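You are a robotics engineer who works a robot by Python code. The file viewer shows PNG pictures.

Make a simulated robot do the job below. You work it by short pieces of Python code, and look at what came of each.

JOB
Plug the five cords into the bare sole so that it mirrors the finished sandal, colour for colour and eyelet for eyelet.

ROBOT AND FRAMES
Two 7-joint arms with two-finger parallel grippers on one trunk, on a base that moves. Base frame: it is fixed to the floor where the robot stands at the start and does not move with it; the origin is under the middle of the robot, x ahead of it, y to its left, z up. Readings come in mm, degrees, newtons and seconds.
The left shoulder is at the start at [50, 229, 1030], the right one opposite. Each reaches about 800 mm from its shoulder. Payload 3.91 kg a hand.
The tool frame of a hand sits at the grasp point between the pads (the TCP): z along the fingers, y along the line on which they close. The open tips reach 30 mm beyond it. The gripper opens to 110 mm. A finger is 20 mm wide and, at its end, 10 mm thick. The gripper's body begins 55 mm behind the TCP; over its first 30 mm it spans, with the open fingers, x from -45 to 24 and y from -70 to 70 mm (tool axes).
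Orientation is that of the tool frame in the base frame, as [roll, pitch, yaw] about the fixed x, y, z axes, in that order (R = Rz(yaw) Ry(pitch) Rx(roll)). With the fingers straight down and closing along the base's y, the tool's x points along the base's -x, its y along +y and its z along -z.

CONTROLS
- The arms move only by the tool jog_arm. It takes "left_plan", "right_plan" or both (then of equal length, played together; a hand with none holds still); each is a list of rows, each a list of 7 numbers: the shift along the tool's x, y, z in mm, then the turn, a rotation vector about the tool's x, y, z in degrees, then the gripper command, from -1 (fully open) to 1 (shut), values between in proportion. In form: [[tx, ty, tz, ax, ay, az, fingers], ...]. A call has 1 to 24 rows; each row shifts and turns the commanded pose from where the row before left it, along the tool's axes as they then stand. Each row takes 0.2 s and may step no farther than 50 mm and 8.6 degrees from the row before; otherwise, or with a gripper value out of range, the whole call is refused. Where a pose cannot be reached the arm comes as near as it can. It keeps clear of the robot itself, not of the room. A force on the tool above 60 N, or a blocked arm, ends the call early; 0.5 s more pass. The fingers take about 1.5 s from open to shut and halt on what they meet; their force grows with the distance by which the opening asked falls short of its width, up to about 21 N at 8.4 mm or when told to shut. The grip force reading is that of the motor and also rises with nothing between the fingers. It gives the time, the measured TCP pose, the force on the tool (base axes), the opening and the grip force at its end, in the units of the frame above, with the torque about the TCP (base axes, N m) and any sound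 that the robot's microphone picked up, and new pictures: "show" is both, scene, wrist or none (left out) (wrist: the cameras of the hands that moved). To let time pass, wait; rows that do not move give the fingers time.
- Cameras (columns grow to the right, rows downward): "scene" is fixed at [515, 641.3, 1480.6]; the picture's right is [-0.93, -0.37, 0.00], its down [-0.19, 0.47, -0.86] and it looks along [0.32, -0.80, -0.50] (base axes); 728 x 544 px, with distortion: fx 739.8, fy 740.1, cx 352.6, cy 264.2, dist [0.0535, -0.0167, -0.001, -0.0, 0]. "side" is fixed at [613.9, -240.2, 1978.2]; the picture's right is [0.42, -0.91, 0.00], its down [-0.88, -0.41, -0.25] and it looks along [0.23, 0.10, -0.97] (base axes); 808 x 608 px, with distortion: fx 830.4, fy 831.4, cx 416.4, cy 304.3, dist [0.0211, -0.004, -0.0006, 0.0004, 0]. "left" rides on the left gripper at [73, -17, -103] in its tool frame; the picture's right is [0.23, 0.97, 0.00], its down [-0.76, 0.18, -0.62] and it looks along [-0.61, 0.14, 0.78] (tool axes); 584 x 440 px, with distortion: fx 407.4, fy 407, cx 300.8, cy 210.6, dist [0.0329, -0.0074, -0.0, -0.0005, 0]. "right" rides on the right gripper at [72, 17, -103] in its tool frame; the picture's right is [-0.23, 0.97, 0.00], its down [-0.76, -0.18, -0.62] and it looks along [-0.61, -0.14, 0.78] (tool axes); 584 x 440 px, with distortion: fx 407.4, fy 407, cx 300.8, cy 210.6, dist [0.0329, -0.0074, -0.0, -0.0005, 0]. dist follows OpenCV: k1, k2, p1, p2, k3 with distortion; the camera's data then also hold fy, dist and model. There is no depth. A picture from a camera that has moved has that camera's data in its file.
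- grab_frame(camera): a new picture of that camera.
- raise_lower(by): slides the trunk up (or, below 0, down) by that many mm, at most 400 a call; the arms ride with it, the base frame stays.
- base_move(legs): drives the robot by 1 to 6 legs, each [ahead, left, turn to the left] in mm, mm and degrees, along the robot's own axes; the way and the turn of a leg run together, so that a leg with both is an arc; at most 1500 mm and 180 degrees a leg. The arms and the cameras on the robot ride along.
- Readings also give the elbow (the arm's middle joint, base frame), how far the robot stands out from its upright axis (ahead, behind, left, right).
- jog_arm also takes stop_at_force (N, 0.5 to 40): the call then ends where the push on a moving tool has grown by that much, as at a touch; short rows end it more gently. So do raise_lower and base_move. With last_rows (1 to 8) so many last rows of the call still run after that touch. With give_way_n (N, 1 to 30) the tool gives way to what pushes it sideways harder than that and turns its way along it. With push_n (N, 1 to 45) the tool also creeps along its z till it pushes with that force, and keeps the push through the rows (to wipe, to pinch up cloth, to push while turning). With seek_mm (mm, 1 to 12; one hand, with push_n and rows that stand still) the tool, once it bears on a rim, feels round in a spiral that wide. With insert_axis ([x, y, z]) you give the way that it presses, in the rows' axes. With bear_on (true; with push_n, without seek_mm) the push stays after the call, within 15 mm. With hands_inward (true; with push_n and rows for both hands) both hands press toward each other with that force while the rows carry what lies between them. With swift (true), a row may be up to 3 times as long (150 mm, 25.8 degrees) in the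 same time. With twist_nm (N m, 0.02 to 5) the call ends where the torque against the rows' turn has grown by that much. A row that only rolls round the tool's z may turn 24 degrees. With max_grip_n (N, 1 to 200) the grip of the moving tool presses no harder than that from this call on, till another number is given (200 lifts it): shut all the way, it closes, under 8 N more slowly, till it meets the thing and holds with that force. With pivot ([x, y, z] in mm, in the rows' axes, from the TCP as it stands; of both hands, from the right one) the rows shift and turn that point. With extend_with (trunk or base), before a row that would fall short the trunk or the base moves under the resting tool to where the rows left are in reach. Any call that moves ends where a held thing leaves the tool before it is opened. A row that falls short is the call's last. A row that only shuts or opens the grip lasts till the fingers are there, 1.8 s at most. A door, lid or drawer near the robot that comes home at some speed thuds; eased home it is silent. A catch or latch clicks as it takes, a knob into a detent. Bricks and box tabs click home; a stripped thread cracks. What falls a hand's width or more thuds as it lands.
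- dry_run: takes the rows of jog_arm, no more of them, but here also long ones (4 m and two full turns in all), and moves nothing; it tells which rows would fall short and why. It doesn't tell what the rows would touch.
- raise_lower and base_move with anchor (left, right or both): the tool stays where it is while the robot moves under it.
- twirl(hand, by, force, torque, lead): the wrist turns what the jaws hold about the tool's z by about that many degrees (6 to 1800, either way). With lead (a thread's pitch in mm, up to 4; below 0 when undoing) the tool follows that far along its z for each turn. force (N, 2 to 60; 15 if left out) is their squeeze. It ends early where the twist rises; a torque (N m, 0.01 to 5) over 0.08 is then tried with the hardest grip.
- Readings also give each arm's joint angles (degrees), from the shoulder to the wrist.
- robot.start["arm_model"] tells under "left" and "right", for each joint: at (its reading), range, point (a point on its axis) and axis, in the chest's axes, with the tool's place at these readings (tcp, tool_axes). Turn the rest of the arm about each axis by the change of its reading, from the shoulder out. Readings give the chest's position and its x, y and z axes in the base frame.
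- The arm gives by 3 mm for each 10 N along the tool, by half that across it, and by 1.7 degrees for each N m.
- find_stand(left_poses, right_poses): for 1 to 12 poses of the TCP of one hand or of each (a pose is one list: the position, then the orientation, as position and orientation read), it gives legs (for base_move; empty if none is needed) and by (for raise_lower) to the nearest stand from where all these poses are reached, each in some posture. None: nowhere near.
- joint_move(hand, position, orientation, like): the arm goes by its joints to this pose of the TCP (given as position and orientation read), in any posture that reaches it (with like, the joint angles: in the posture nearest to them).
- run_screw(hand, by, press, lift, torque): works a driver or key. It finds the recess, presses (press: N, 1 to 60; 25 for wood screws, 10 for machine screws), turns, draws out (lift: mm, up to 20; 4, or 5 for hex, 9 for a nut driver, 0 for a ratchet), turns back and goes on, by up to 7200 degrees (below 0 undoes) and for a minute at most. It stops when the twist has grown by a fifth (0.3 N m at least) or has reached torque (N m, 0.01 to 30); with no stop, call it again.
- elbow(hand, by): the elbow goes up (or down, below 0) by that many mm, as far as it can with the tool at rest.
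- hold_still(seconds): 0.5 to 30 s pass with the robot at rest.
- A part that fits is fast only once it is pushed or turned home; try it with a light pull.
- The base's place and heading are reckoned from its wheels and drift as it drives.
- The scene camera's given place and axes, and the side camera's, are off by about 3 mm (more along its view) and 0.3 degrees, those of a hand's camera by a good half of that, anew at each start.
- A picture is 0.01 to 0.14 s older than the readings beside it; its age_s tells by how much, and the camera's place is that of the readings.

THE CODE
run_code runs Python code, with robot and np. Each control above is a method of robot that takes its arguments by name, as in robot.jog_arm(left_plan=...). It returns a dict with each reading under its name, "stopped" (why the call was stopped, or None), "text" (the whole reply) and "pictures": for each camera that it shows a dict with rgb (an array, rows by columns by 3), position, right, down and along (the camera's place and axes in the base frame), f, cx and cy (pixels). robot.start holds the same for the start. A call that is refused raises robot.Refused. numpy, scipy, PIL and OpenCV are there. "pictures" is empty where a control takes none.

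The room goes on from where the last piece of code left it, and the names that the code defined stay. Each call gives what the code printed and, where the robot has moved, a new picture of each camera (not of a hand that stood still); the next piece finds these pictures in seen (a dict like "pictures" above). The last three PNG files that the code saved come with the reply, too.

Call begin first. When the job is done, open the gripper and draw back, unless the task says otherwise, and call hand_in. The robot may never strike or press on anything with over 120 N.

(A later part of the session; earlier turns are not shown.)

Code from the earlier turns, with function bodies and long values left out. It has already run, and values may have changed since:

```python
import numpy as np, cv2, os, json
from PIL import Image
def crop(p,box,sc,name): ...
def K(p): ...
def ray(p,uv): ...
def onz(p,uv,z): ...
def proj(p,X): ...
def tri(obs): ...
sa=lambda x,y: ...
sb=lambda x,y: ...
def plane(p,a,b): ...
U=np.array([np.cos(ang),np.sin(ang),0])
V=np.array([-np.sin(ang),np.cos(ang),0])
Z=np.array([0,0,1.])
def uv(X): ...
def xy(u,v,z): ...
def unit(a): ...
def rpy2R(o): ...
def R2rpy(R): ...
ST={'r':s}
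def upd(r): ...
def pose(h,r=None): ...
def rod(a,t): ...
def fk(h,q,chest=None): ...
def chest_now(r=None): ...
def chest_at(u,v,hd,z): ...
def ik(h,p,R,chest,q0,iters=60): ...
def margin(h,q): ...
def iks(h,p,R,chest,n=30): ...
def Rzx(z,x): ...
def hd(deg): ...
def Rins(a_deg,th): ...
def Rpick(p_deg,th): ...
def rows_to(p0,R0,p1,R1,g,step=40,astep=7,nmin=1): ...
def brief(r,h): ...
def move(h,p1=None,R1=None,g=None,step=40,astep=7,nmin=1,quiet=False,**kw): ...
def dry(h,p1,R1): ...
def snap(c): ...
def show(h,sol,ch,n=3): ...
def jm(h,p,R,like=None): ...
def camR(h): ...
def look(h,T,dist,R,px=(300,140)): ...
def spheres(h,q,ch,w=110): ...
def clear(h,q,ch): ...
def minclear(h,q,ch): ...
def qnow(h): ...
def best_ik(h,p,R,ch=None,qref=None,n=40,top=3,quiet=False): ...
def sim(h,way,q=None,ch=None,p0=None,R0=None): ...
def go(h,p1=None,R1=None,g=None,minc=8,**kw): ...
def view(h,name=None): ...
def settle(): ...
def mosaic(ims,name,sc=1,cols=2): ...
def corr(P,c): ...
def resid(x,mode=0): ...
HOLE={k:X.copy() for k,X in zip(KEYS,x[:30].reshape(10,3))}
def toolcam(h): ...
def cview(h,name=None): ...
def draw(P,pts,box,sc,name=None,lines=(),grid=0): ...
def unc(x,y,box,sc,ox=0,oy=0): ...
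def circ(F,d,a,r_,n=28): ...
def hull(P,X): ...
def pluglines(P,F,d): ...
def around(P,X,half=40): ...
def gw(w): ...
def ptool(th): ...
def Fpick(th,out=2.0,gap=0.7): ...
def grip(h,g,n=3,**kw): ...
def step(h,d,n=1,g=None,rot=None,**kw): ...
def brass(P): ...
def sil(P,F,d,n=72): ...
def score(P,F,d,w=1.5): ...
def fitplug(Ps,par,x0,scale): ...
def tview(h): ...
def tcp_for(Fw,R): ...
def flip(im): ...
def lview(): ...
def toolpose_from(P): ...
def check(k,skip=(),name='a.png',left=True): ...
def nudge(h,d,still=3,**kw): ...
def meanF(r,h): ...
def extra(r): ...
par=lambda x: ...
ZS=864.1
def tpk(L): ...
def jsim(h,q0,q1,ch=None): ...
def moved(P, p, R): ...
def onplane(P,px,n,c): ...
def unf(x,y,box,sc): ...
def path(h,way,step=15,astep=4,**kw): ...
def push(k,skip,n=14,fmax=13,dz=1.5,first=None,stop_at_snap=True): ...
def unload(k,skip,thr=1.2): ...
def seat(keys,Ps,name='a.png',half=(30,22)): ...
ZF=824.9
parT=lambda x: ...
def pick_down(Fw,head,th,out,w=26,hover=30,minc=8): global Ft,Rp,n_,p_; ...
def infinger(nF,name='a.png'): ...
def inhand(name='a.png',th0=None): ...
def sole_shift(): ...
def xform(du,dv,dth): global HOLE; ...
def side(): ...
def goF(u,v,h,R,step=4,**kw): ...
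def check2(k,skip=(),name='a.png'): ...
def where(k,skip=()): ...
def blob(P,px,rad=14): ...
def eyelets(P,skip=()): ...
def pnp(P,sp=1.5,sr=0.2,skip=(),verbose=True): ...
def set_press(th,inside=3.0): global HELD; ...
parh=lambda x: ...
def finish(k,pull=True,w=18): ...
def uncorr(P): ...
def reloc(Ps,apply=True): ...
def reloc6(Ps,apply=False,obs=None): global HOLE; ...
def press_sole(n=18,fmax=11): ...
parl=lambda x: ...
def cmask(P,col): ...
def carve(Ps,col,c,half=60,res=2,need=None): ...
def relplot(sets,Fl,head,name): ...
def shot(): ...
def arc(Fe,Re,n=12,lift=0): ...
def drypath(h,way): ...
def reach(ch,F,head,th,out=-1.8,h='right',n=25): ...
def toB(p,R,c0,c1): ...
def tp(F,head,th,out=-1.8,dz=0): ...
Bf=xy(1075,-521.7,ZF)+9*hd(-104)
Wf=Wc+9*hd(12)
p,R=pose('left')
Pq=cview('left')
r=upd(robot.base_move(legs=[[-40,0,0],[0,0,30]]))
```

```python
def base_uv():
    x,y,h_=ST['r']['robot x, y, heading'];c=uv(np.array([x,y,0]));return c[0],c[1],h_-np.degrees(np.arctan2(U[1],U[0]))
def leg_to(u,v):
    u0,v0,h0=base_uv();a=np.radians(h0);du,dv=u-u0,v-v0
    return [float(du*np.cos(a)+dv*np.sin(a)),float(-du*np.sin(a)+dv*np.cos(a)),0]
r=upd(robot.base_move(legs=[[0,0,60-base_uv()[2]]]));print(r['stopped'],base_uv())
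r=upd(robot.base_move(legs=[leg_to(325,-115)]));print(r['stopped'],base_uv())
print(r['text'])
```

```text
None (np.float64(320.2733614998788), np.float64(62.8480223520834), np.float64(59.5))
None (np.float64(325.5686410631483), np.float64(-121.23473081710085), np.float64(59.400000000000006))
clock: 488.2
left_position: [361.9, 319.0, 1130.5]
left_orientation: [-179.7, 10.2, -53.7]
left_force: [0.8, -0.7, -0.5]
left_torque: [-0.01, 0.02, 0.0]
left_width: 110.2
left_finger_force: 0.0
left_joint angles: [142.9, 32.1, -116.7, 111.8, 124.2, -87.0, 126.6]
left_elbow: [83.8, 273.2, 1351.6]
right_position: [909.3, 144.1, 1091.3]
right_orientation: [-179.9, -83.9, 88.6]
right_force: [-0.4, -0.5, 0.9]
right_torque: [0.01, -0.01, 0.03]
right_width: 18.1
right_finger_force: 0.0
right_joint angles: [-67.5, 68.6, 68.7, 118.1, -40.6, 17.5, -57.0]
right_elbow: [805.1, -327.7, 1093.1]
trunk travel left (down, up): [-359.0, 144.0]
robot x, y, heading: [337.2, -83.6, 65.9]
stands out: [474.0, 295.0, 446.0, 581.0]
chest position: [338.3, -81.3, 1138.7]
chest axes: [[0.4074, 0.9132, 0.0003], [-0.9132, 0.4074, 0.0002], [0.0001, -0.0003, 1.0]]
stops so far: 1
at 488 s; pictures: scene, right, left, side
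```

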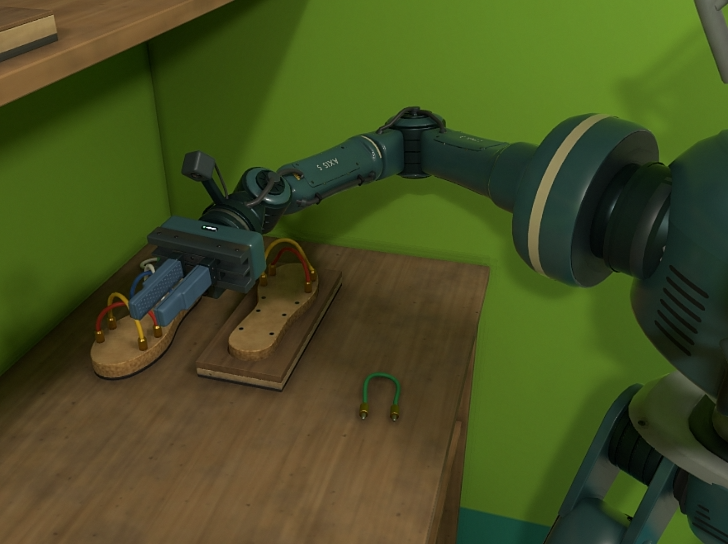

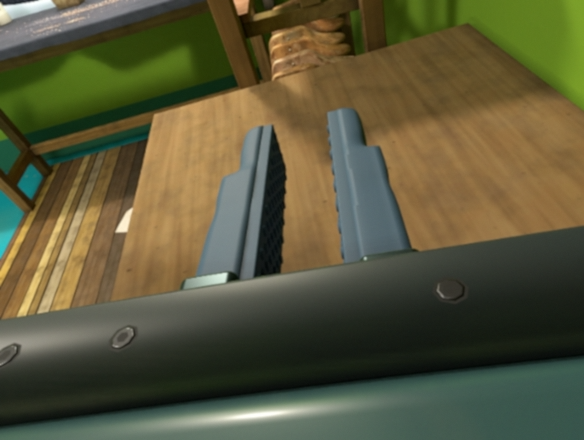

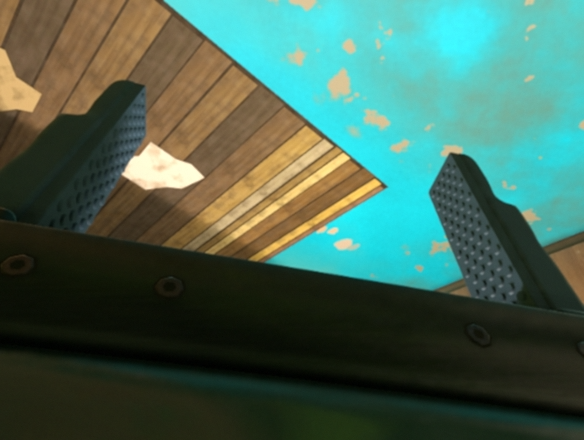

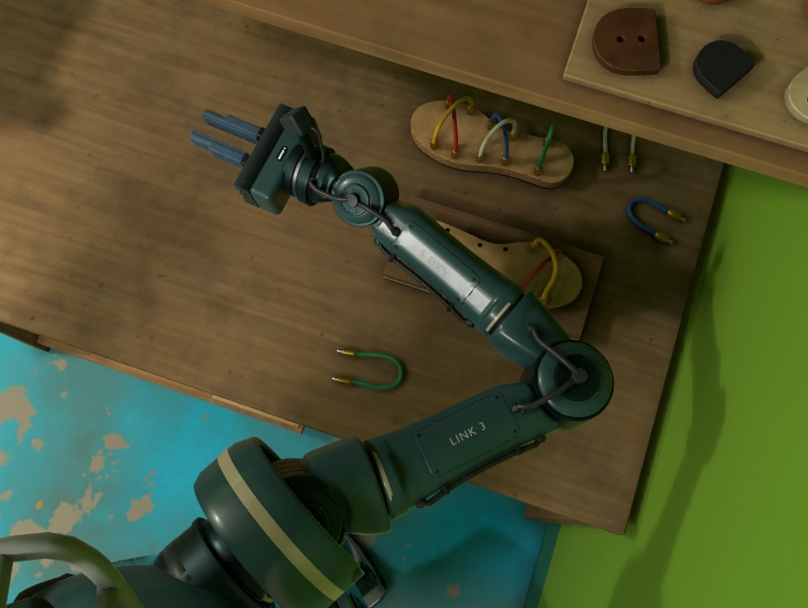

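```python
r=upd(robot.base_move(legs=[leg_to(355,-118)]));print(r['stopped'],base_uv())
chB=chest_now();print('shoulder',uv(fk('right',np.zeros(7),chB)[2][1]))
pH,RH=xy(930,-200,1040),Rpick(12,70)
for q in iks('right',pH,RH,chB,40)[::2]:
    q2,e,mg,w=sim('right',[tp(Wf,12,70,dz=130),tp(Wf,12,70,dz=50)],q=q,p0=pH,R0=RH)
    js=jsim('right',qnow('right'),q)
    print(q.round(0),round(margin('right',q)),uv(fk('right',q,chB)[2][3]).round(0),js[0],js[1].round(0),js[2].round(0),'->',q2.round(0),round(e,1),round(mg),w)
```

```text
None (np.float64(361.0468241499304), np.float64(-114.60838002192182), np.float64(59.3))
shoulder [ 581.15 -189.74 1138.93]
[133.  -2.  96. 129.  78.  57. 100.] 15 [ 705.    4. 1348.] (-26, 'shelf', 'cam') [ 744. -497.  966.] [ 957.   72. 1423.] -> [117.  64. 109.  51.  70.  57. 114.] 0.1 19 (12, 'shelf', 'elbow')
[131.  -2.  95. 129.  79.  59.  99.] 15 [ 707.    9. 1342.] (-26, 'shelf', 'cam') [ 744. -495.  967.] [ 957.   72. 1421.] -> [116.  64. 109.  51.  72.  57. 114.] 0.1 19 (12, 'shelf', 'elbow')
[ 87. 127. -71. 129.  87. -89.  50.] 15 [ 719. -468. 1155.] (22, 'shelf', 'body') [ 933. -198. 1012.] [1035.  175. 1188.] -> [  96.  109. -106.   51.   99.  -61.  -12.] 0.1 18 (20, 'sandal', 'body')
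[145.  -0. 102. 129.  70.  45. 104.] 15 [ 689.  -42. 1391.] (-26, 'shelf', 'cam') [ 744. -518.  958.] [ 959.   72. 1437.] -> [128.  65. 110.  51.  58.  52. 117.] 0.1 19 (9, 'shelf', 'fore')
[  87.    3.   71.  129.  -79. -104.  -81.] 11 [ 770.   57. 1129.] (-4, 'shelf', 'cam') [ 940. -474.  999.] [1029.   72. 1376.] -> [ 79.  59. 101.  51. -68. -76. -66.] 0.1 12 (20, 'sandal', 'body')
[163.   5. 111. 129.  48.  28. 121.] 7 [ 670. -129. 1430.] (-26, 'shelf', 'cam') [ 739. -549.  941.] [ 960.   72. 1458.] -> [147.  68. 109.  51.  36.  46. 124.] 0.1 7 (5, 'shelf', 'fore')
[  43.  143.  -57.  129.  -76.   54. -133.] 4 [ 677. -423. 1320.] (37, 'shelf', 'elbow') [ 785. -198.  979.] [ 956.  159. 1089.] -> [  69.  110.  -98.   66.  -80.   47. -170.] 43.9 2 (1, 'sandal', 'body')
[ 126.  123.  -92.  129.   76. -111.   47.] 4 [ 751. -434. 1050.] (0, 'shelf', 'body') [ 940. -199. 1012.] [1059.  158. 1259.] -> [ 129.  113. -110.   51.   73.  -74.  -13.] 0.1 6 (20, 'sandal', 'body')
[ 41. 144. -56. 129. 105. -52.  47.] 3 [ 675. -419. 1327.] (36, 'shelf', 'elbow') [ 877. -198. 1012.] [ 989.  200. 1113.] -> [ 61. 107. -96.  51. 125. -51. -17.] 0.1 5 (20, 'sandal', 'body')
[ 80.   6.  68. 129. 105. 112. 101.] 3 [ 780.   44. 1091.] (5, 'table', 'elbow') [ 739. -433.  992.] [ 956.   72. 1365.] -> [ 73.  58.  99.  51. 118.  79. 116.] 0.1 4 (20, 'sandal', 'body')
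[ -64.   57.   94.  129.   79. -106.   48.] 2 [ 744. -446. 1073.] (55, 'shelf', 'body') [ 940. -198. 1012.] [1102.   72. 1191.] -> [-58.  68.  70.  51.  79. -71. -12.] 0.1 2 (20, 'sandal', 'body')
[ -64.   57.   94.  129.   79. -106.   48.] 2 [ 744. -446. 1073.] (55, 'shelf', 'body') [ 940. -198. 1012.] [1101.   72. 1191.] -> [-58.  68.  70.  51.  79. -71. -12.] 0.1 2 (20, 'sandal', 'body')
[ -64.   57.   94.  129.   79. -106.   48.] 2 [ 744. -446. 1073.] (55, 'shelf', 'body') [ 940. -198. 1012.] [1101.   72. 1191.] -> [-58.  68.  70.  51.  79. -71. -12.] 0.1 2 (20, 'sandal', 'body')
[ 129.  123.  -93.  129. -105.  113. -134.] 2 [ 754. -429. 1042.] (36, 'shelf', 'wrist') [ 800. -198. 1012.] [ 956.  141. 1089.] -> [  69.  110.  -98.   66.  -80.   47. -170.] 43.9 2 (1, 'sandal', 'body')
at 489 s; pictures: scene, right, left, side
```

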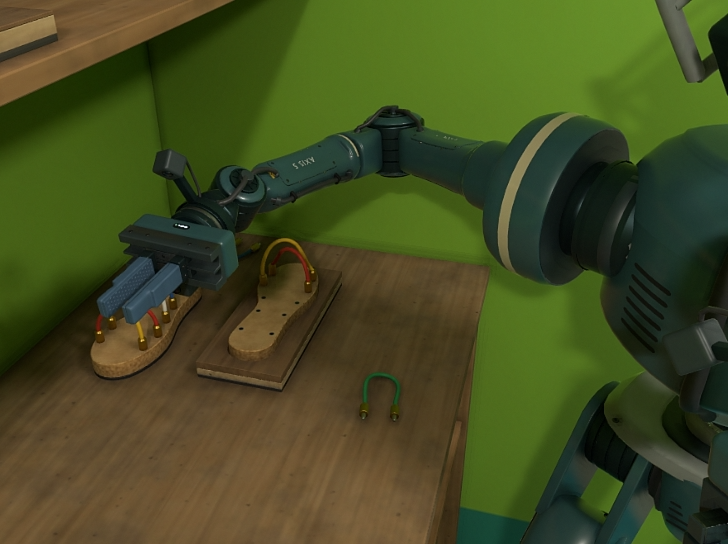

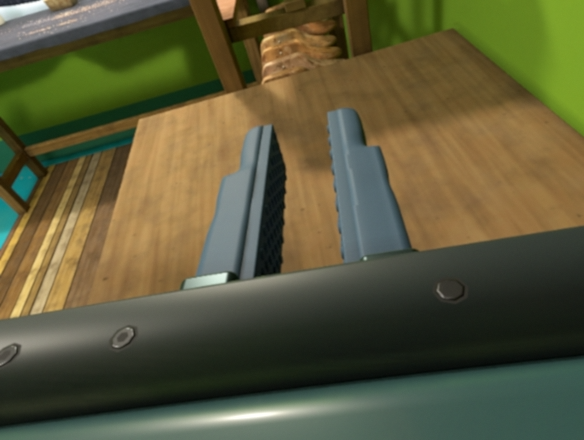

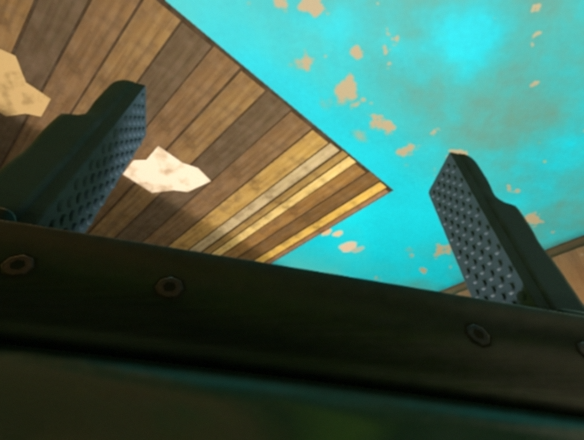

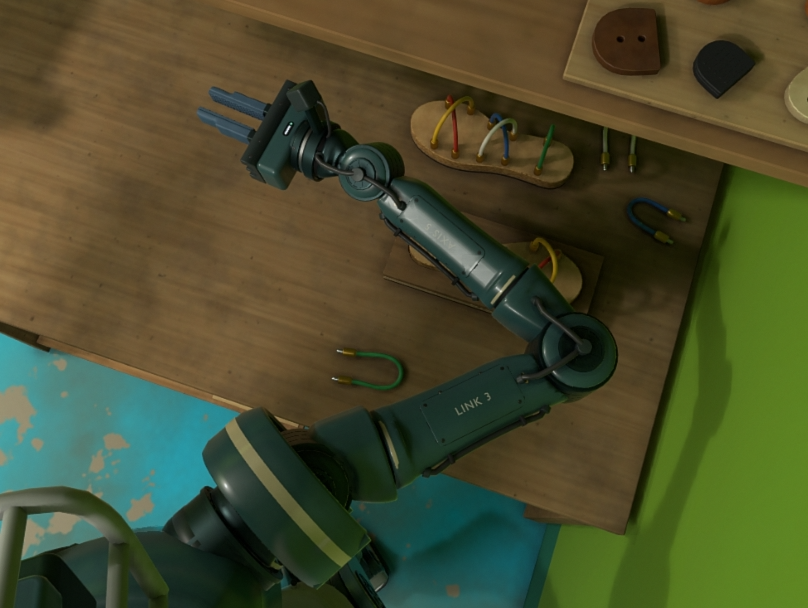

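```python
way=[(xy(930,-100,1040),Rins(70,30)),(xy(930,-200,1040),Rpick(-60,85)),(pH,RH),tp(Wf,12,70,dz=130)]
for i in range(1,len(way)+1): print(sim('right',way[:i]))
print(drypath('right',way))
q=np.array([-64,57,94,129,79,-106,48.]);print(jsim('right',qnow('right'),q))
```

```text
(array([-64.  ,  62.28,  87.62, 123.74, -86.46,  83.92,  -3.65]), np.float64(0.21756290494146618), np.float64(2.0), (53, 'shelf', 'wrist'))
(array([-64.  ,  64.  ,  89.54, 118.87, -93.61, 113.  , -59.56]), np.float64(22.65763120627126), np.float64(2.0), (21, 'shelf', 'wrist'))
(array([ -63.4 ,   56.82,   93.34,  129.37, -101.59,  106.39, -132.04]), np.float64(22.65763120627126), np.float64(2.0), (21, 'shelf', 'wrist'))
(array([ -64.  ,   65.58,   96.04,   65.92,  -98.52,   74.28, -170.  ]), np.float64(54.7264721412429), np.float64(2.0), (21, 'shelf', 'wrist'))
right hand would fall short: row 7, 8, 14, 15 (row 7: joint 1, 6 at its end (1 is at the shoulder); short by 11.0 mm and 7.0 degrees; another posture of the arm reaches the last pose; with extend_with the robot looks for a place from which the rows are in reach)
((54, 'shelf', 'body'), array([ 940.75, -196.98, 1013.54]), array([1102.24,   71.83, 1191.59]))
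at 489 s; pictures: scene, side
```

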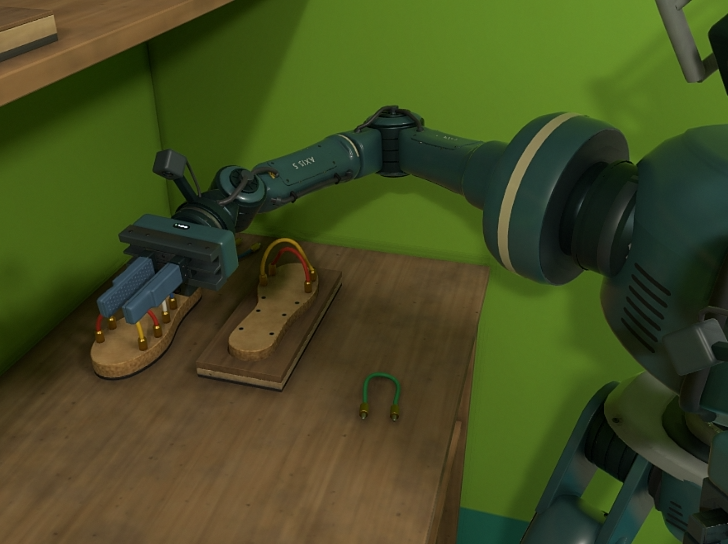

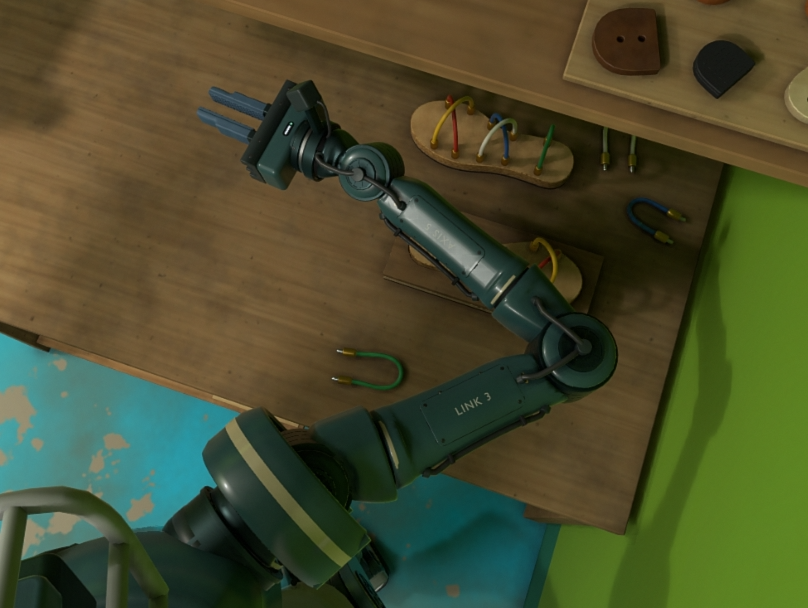

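```python
pH,RH=xy(960,-90,1020),Rpick(12,65)
q,e=ik('right',pH,RH,chest_now(),np.array([-58,58,90,125,79,-100,48.]));print(q,e,jsim('right',qnow('right'),q))
print(sim('right',[tp(Wf,12,70,dz=130),tp(Wf,12,70,dz=50)],q=q,p0=pH,R0=RH))
js=jsim('right',qnow('right'),q)
if e<1 and js[0][0]>35 and js[1][2]>970: r=jm('right',pH,RH,like=q)
```

```text
[-62.54  75.44  78.3  125.24  69.75 -96.15  64.67] 0.003290236078923337 ((71, 'shelf', 'wrist'), array([955.68, -87.37, 992.81]), array([1086.82,   73.02, 1167.98]))
(array([-57.46,  67.96,  70.42,  50.86,  78.29, -71.43, -12.48]), np.float64(0.06274304679315283), np.float64(3.160279740945292), (20, 'sandal', 'body'))
right uvz [ 960.08  -90.87 1020.2 ] rpy [179.9, 25.2, -161.5] F [0.0, 0.6, 0.0] w 18.1 gf 0.0 q [-56.2, 74.8, 73.3, 125.3, 68.8, -97.8, 63.8] elb [ 815.16 -385.86 1100.  ] stop None
at 492 s; pictures: scene, right, side
```

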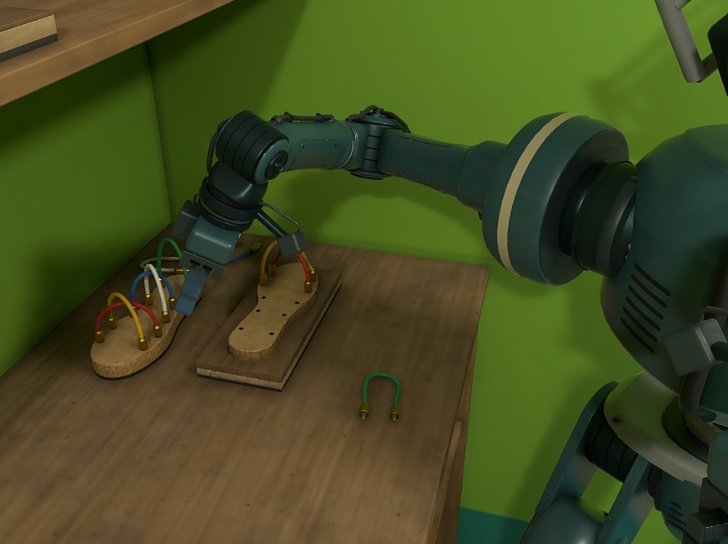

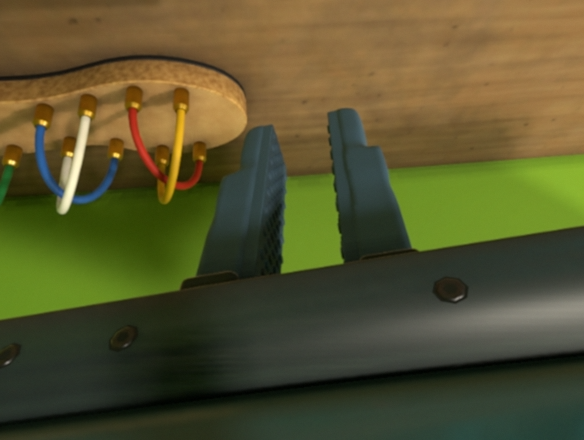

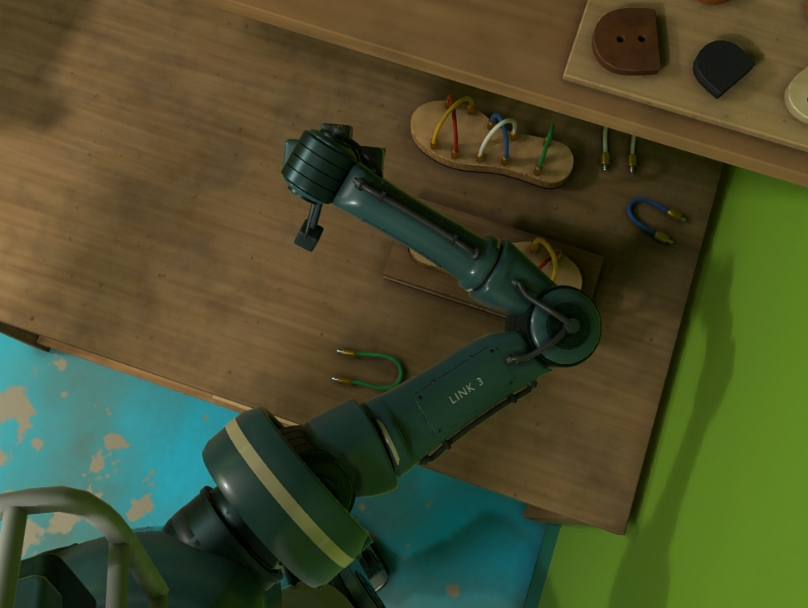

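```python
HOLE_A={k:v.copy() for k,v in HOLE.items()}
Rv=Rpick(12,85);c=np.mean([HOLE[k] for k in('f3','f4','f5','n3','n4','n5')],0)
pv=look('right',c,240,Rv,px=(200,90));print(uv(pv))
go('right',pv,Rv,g=gw(110));grip('right',gw(110),3)
P=cview('right')
draw(P,[proj(P,X) for X in HOLE.values()],(0,0,584,300),2,'a.png')
```

```text
[ 925.56 -212.55  977.32]
right uvz [ 924.58 -210.82  979.  ] rpy [179.9, 4.9, -161.3] F [-0.2, -0.1, 0.1] w 104.8 gf 0.5 q [-52.8, 55.5, 77.1, 121.9, 78.2, -112.5, 43.6] elb [ 745.79 -430.19 1036.1 ] stop None
right uvz [ 924.81 -210.54  978.9 ] rpy [180.0, 4.9, -161.3] F [0.2, -0.9, 0.2] w 109.4 gf 0.0 q [-52.8, 55.7, 77.0, 121.9, 78.1, -112.5, 43.8] elb [ 748.3  -430.28 1034.3 ] stop None
at 494 s; pictures: scene, right, side, a.png
```

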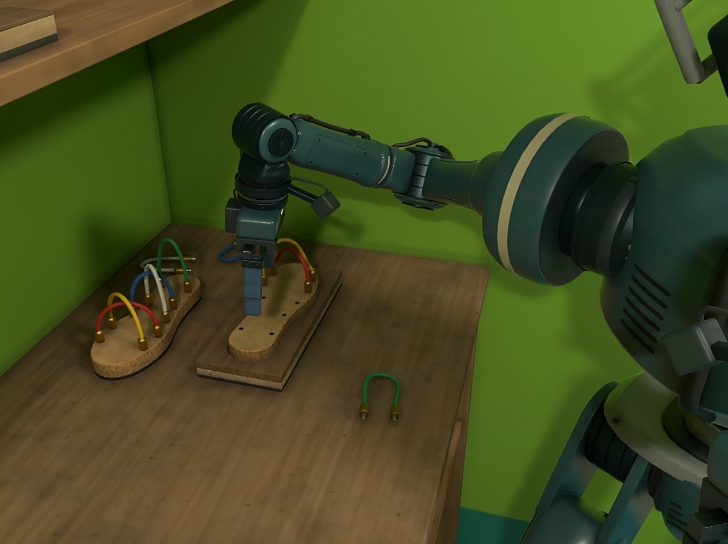

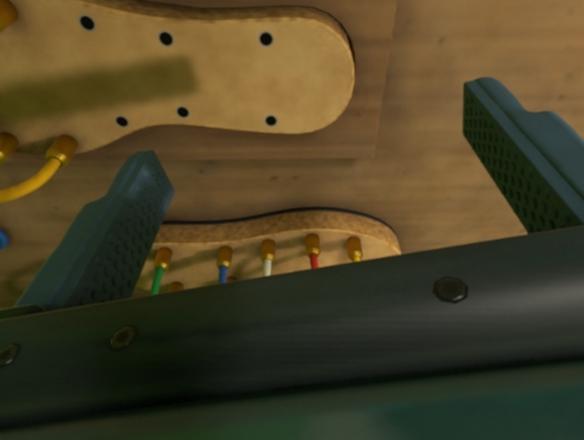

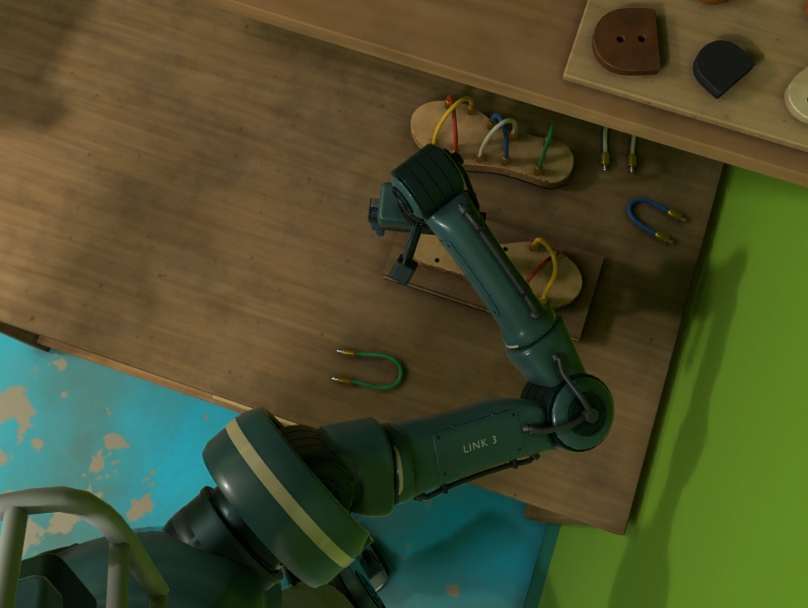

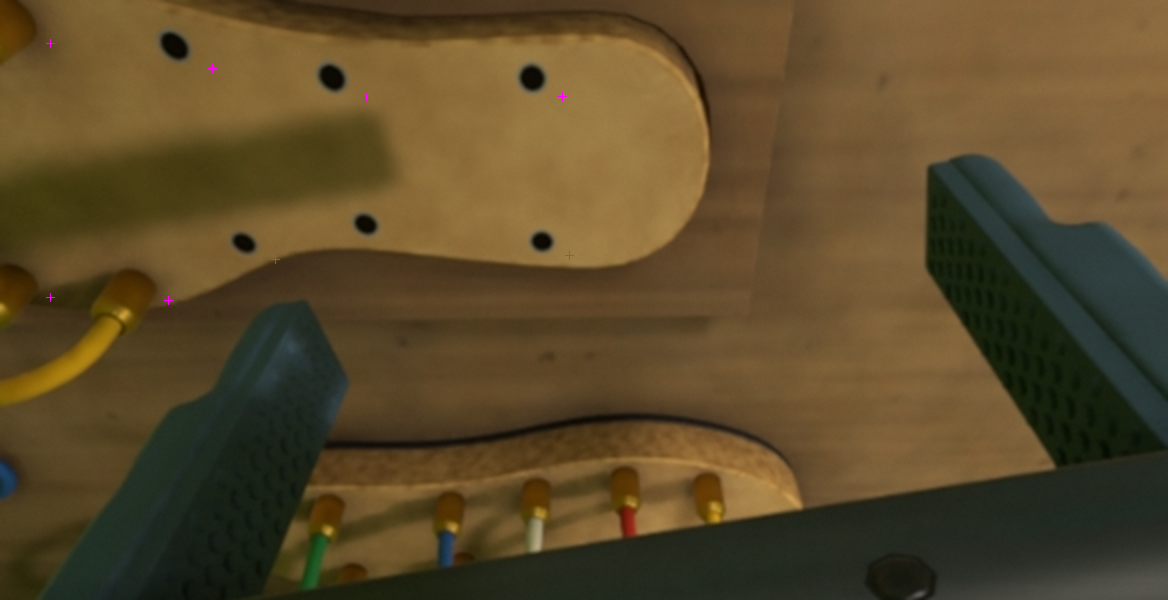

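```python
def coarse(P,pix):
    A=np.array([uv(HOLE[k])[:2] for k in pix]);B=np.array([uv(onz(P,px,ZS))[:2] for px in pix.values()])
    ca,cb=A.mean(0),B.mean(0);a,b=A-ca,B-cb
    th=np.arctan2((a[:,0]*b[:,1]-a[:,1]*b[:,0]).sum(),(a*b).sum());Rz=np.array([[np.cos(th),-np.sin(th)],[np.sin(th),np.cos(th)]])
    c=uv(np.mean(list(HOLE.values()),0))[:2];d=Rz@(c-ca)+cb-c;print('coarse',d,np.degrees(th));xform(d[0],d[1],np.degrees(th))
coarse(P,{'n3':(87,22.5),'n4':(166,38.5),'n5':(266,38.5),'f3':(122,121),'f4':(183,112),'f5':(271,120.5)})
reloc([P])
def A2now(X):
    A=np.array(list(HOLE_A.values()));B=np.array([HOLE[k] for k in HOLE_A]);ca,cb=A.mean(0),B.mean(0);a,b=A-ca,B-cb
    th=np.arctan2((a[:,0]*b[:,1]-a[:,1]*b[:,0]).sum(),(a[:,:2]*b[:,:2]).sum());return rod(Z,th)@(X-ca)+cb
Wf2=A2now(Wf);Bf2=A2now(Bf);print(uv(Wf2),uv(Bf2))
p,R=pose('right')
go('right',xy(1000,-330,1010),Rpick(12,70),g=gw(50))
pp,Rp=tp(Wf2,12,70,dz=100)
go('right',xy(1090,-440,1000),Rp)
go('right',pp+[0,0,0],Rp)
P=cview('right')
draw(P,[],(0,0,584,300),2,'a.png',lines=pluglines(P,Wf2-18*hd(12),hd(192)))
```

```text
coarse [-5.12 -7.19] -0.3473199278504322
sole du,dv,dth,dz [ 0.16 -0.36 -0.03 -0.24] cost 0.4 [['f3', 'f4', 'f5', 'n3', 'n4', 'n5']]
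[[ 0.01  0.16 -0.17 -0.01 -0.01 -0.01]]
[1169.54 -418.17  824.9 ] [1066.37 -538.79  824.9 ]
right uvz [1000.43 -332.19 1008.6 ] rpy [-180.0, 19.8, -161.4] F [0.0, -0.4, -0.1] w 50.3 gf 0.2 q [-53.8, 47.1, 92.2, 107.8, 67.2, -105.3, 14.1] elb [ 708.63 -446.29 1024.1 ] stop None
right uvz [1088.48 -440.95 1002.7 ] rpy [180.0, 19.9, -161.5] F [0.9, -0.4, -0.4] w 50.3 gf 0.0 q [-50.5, 58.0, 96.7, 71.0, 58.4, -99.3, -12.8] elb [ 757.07 -427.55 1047.2 ] stop None
right uvz [1154.11 -421.46  950.  ] rpy [-179.8, 20.0, -161.5] F [0.8, 0.4, -0.7] w 50.3 gf 0.2 q [-43.7, 67.2, 79.9, 52.2, 60.6, -85.3, -15.5] elb [ 799.8 -397.9 1062.2] stop None
at 498 s; pictures: scene, right, side, a.png
```

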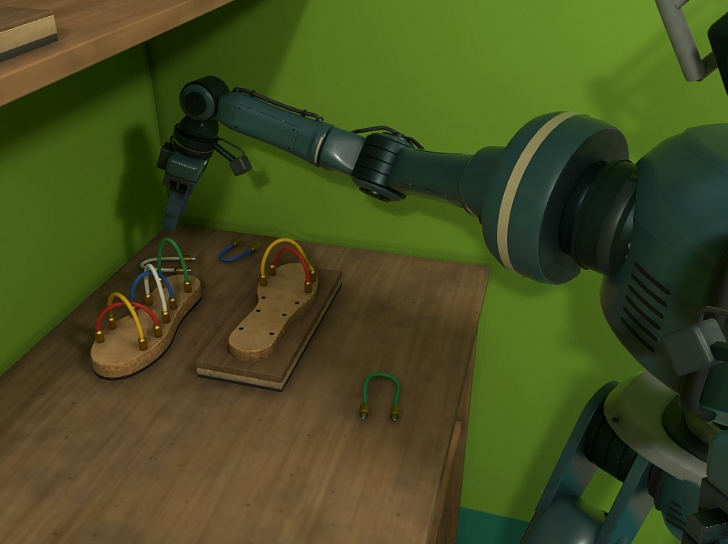

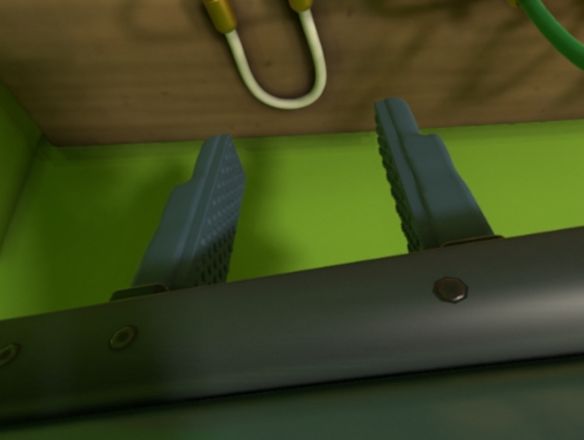

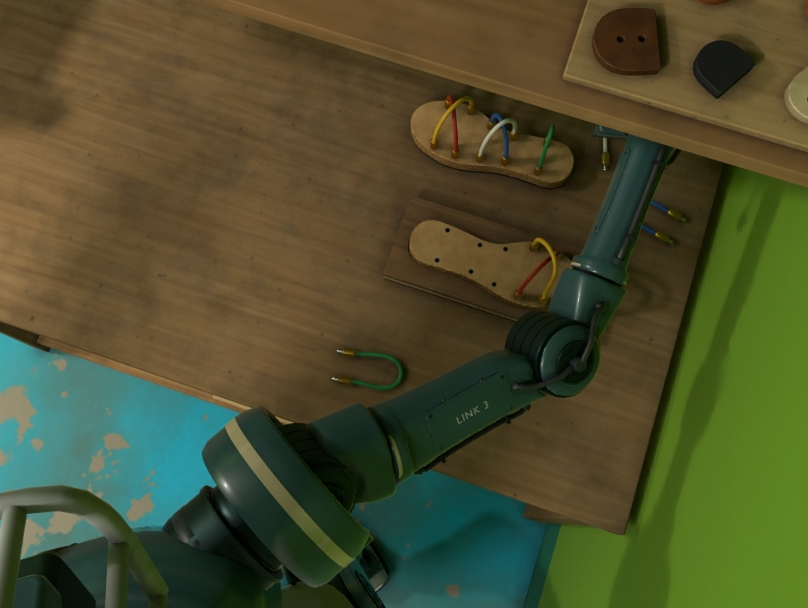

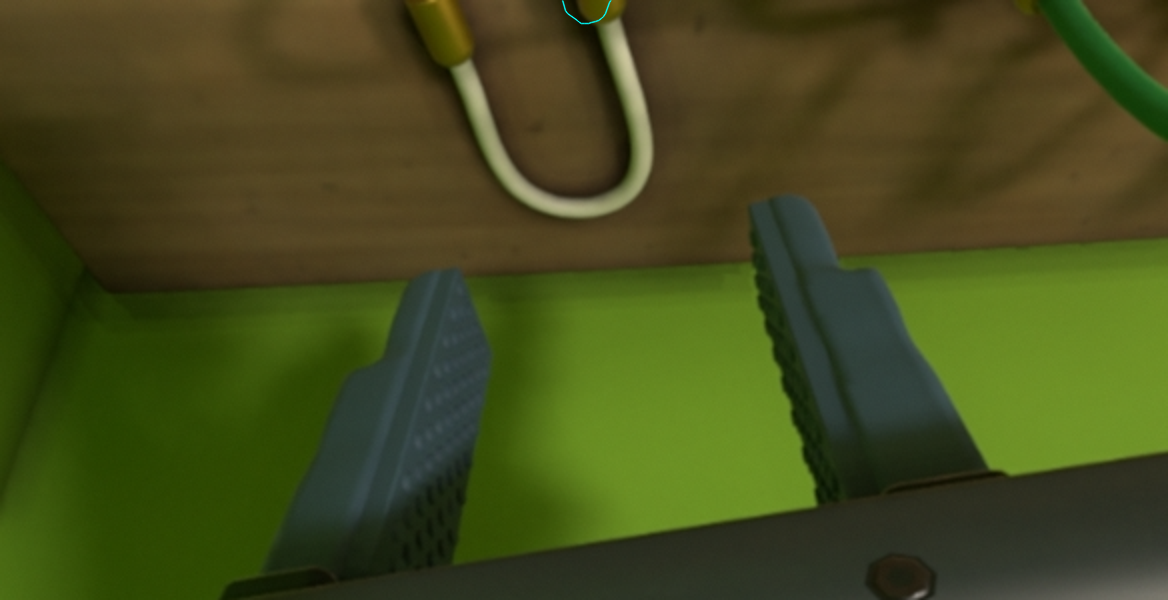

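```python
p,R=pose('right')
go('right',p-40*hd(12)+[0,0,-10]-8*V,R)
P1=cview('right')
x,sc_=fitplug([P1],parT,[1152.5,-422.5,192],[1,1,3]);print(x,sc_)
x2,sc2=fitplug([P1],parT,[1161.5,-461.5,192],[1,1,3]);print(x2,sc2)
draw(P1,[],(150,0,450,200),4,'a.png',lines=pluglines(P1,*parT(x))+pluglines(P1,*parT(x2)))
```

```text
right uvz [1112.91 -435.89  938.9 ] rpy [-179.7, 20.2, -161.5] F [0.7, 1.2, -0.4] w 50.3 gf 0.1 q [-45.7, 57.5, 84.8, 65.2, 58.7, -88.7, -14.0] elb [ 765.3  -418.93 1032.1 ] stop None
[1159.13 -425.54  235.01] 34.10520308619655
[1169.5  -465.02  237.96] 31.55970846369448
at 499 s; pictures: scene, right, side, a.png
```

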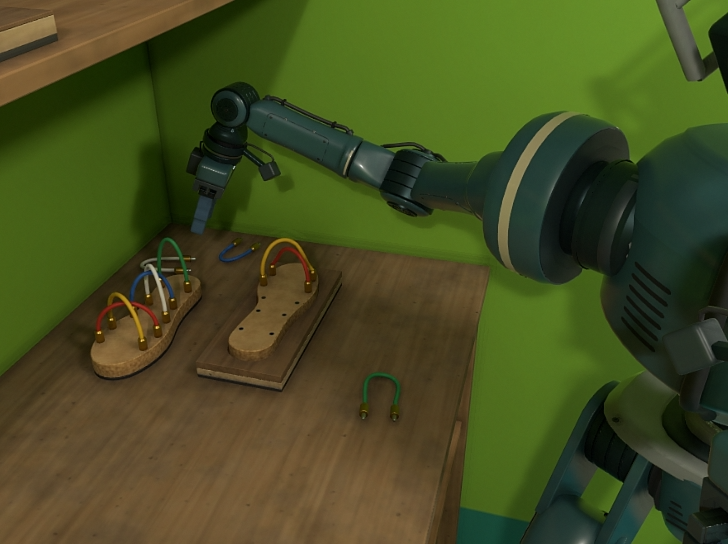

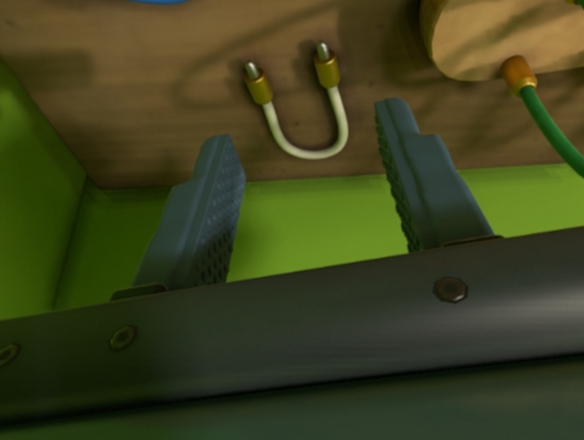

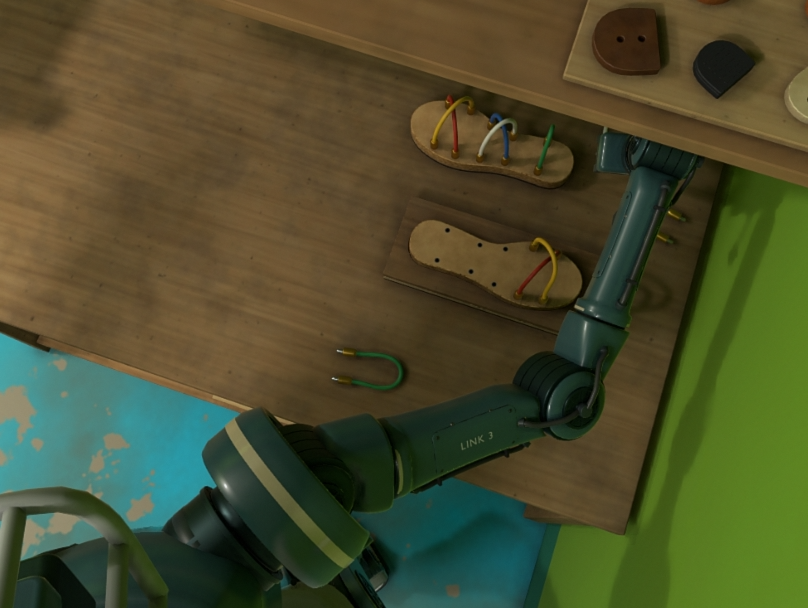

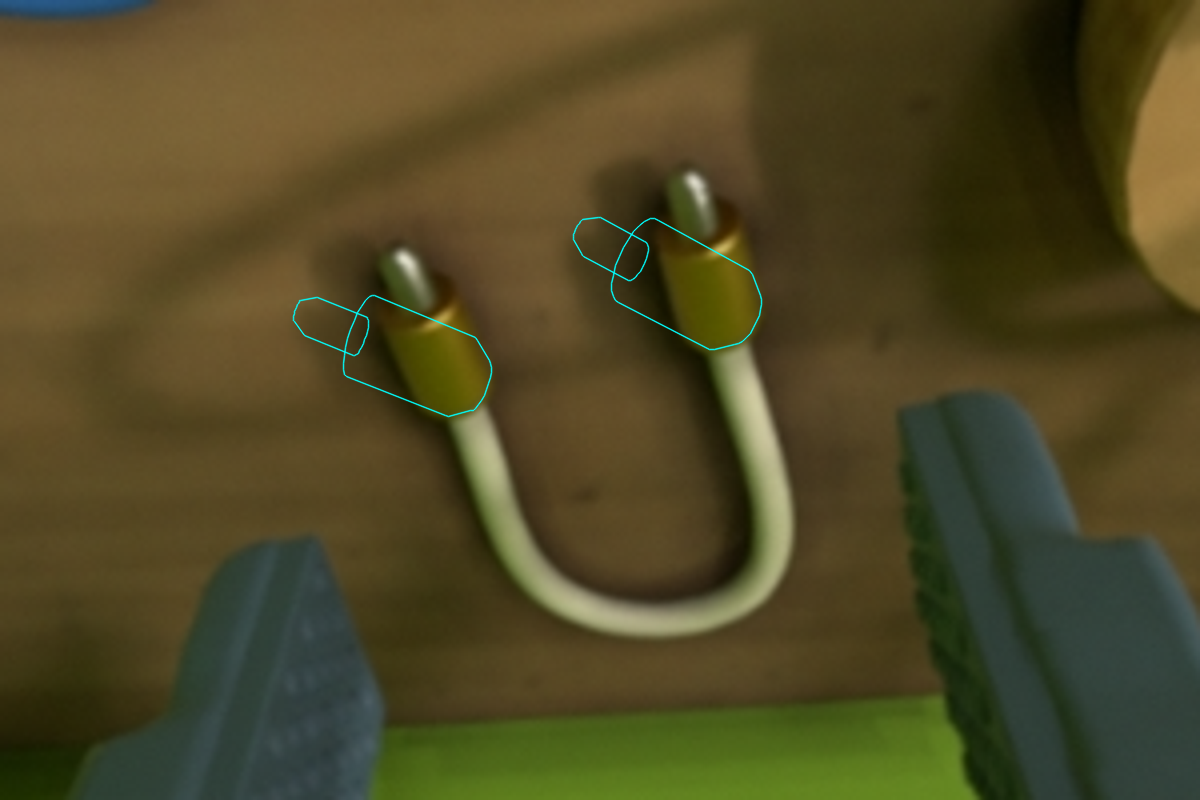

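```python
def manual(P,tip,ctr,cord,z,o=(0,0),s=1):
    f=lambda px:onz(P,(o[0]+px[0]/s,o[1]+px[1]/s),z)
    t,c,k=f(tip),f(ctr),f(cord);d=unit(t-k);h_=np.degrees(np.arctan2(d@V,d@U));print('tip',uv(t),'ctr',uv(c),'cord',uv(k),'head',h_,'tip-ctr',np.linalg.norm(t-c))
    return c+9*d,h_
Fw_r,hw=manual(P1,(686,182),(712,274),(742,400),ZF,(150,0),4)
Fw_s,hs=manual(P1,(398,258),(438,345),(487,460),ZF,(150,0),4)
draw(P1,[],(220,20,380,130),7,'a.png',lines=pluglines(P1,Fw_r,hd(hw))+pluglines(P1,Fw_s,hd(hs)))
print(uv(onz(P1,(432,65),ZS-10)),uv(onz(P1,(515,70),ZS)))
```

```text
tip [1147.49 -418.77  824.9 ] ctr [1162.47 -414.57  824.9 ] cord [1186.18 -408.77  824.9 ] head -165.50754573925127 tip-ctr 15.564402645911732
tip [1156.96 -457.87  824.9 ] ctr [1172.27 -453.88  824.9 ] cord [1195.57 -448.41  824.9 ] head -166.23283839532073 tip-ctr 15.824149682710587
[1140.09 -368.84  854.1 ] [1137.6  -333.36  864.1 ]
at 499 s; pictures: a.png
```

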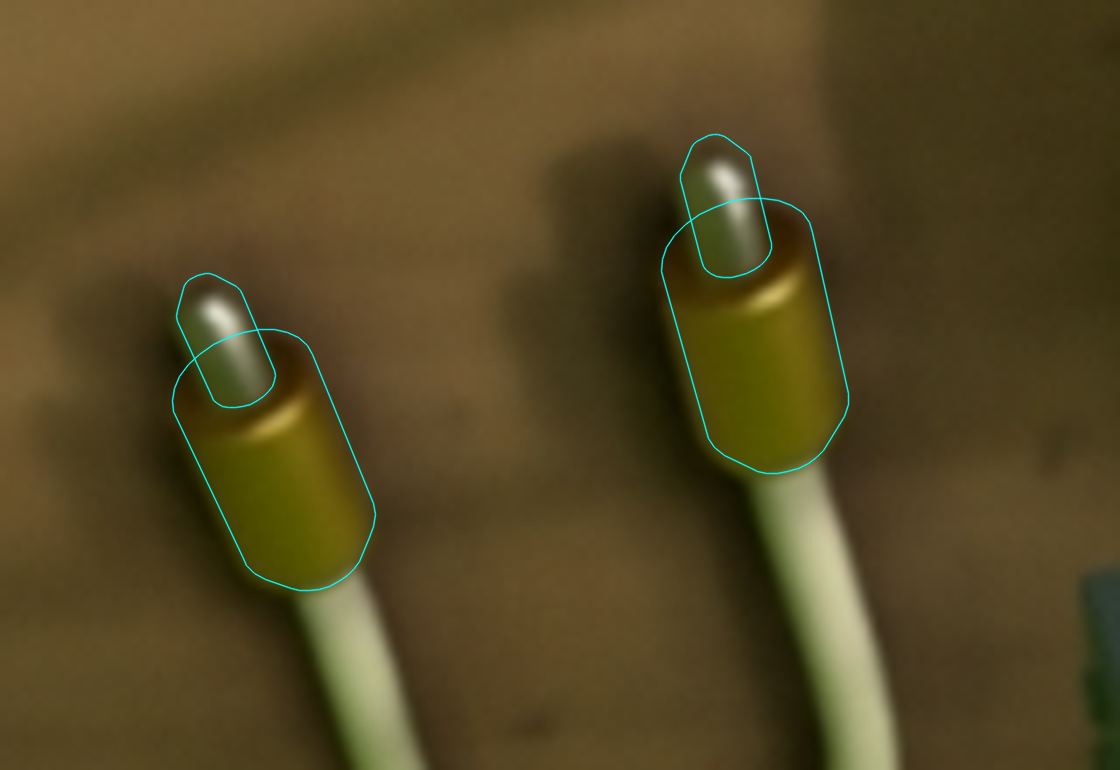

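```python
hw=194.0;cW=xy(1162.5,-414.6,ZF);Frev=cW+9*hd(14)
th=72;p_,n_=ptool(th);Ft=Fpick(th,-3);Rp=Rpick(14,th);pp=Frev-Rp@Ft
go('right',pp+[0,0,75],Rp,g=gw(26),minc=-5);grip('right',gw(26),3)
r=step('right',pp+[0,0,25]-pose('right')[0],6,stop_at_force=3)
P=cview('right');draw(P,[],(150,0,450,250),3,'a.png',lines=pluglines(P,Fw_r,hd(hw))+pluglines(P,Fw_s,hd(hs)))
```

```text
right uvz [1158.29 -417.41  926.8 ] rpy [179.7, 17.9, -160.0] F [0.1, -0.7, 0.1] w 26.3 gf 0.1 q [-40.0, 69.0, 73.7, 46.6, 62.3, -83.5, -18.9] elb [ 808.53 -386.61 1065.2 ] stop None
right uvz [1158.12 -417.18  926.4 ] rpy [179.8, 18.1, -159.9] F [-0.2, -0.4, 0.5] w 26.3 gf 0.0 q [-40.0, 68.7, 73.8, 47.0, 62.2, -83.4, -18.8] elb [ 805.57 -386.98 1061.5 ] stop None
right uvz [1155.89 -416.43  875.2 ] rpy [179.7, 18.1, -159.9] F [1.0, -1.0, 0.1] w 26.3 gf 0.0 q [-35.4, 65.7, 65.2, 45.8, 63.3, -77.4, -19.5] elb [ 803.97 -387.8  1041.  ] stop None
at 503 s; pictures: scene, right, side, a.png
```

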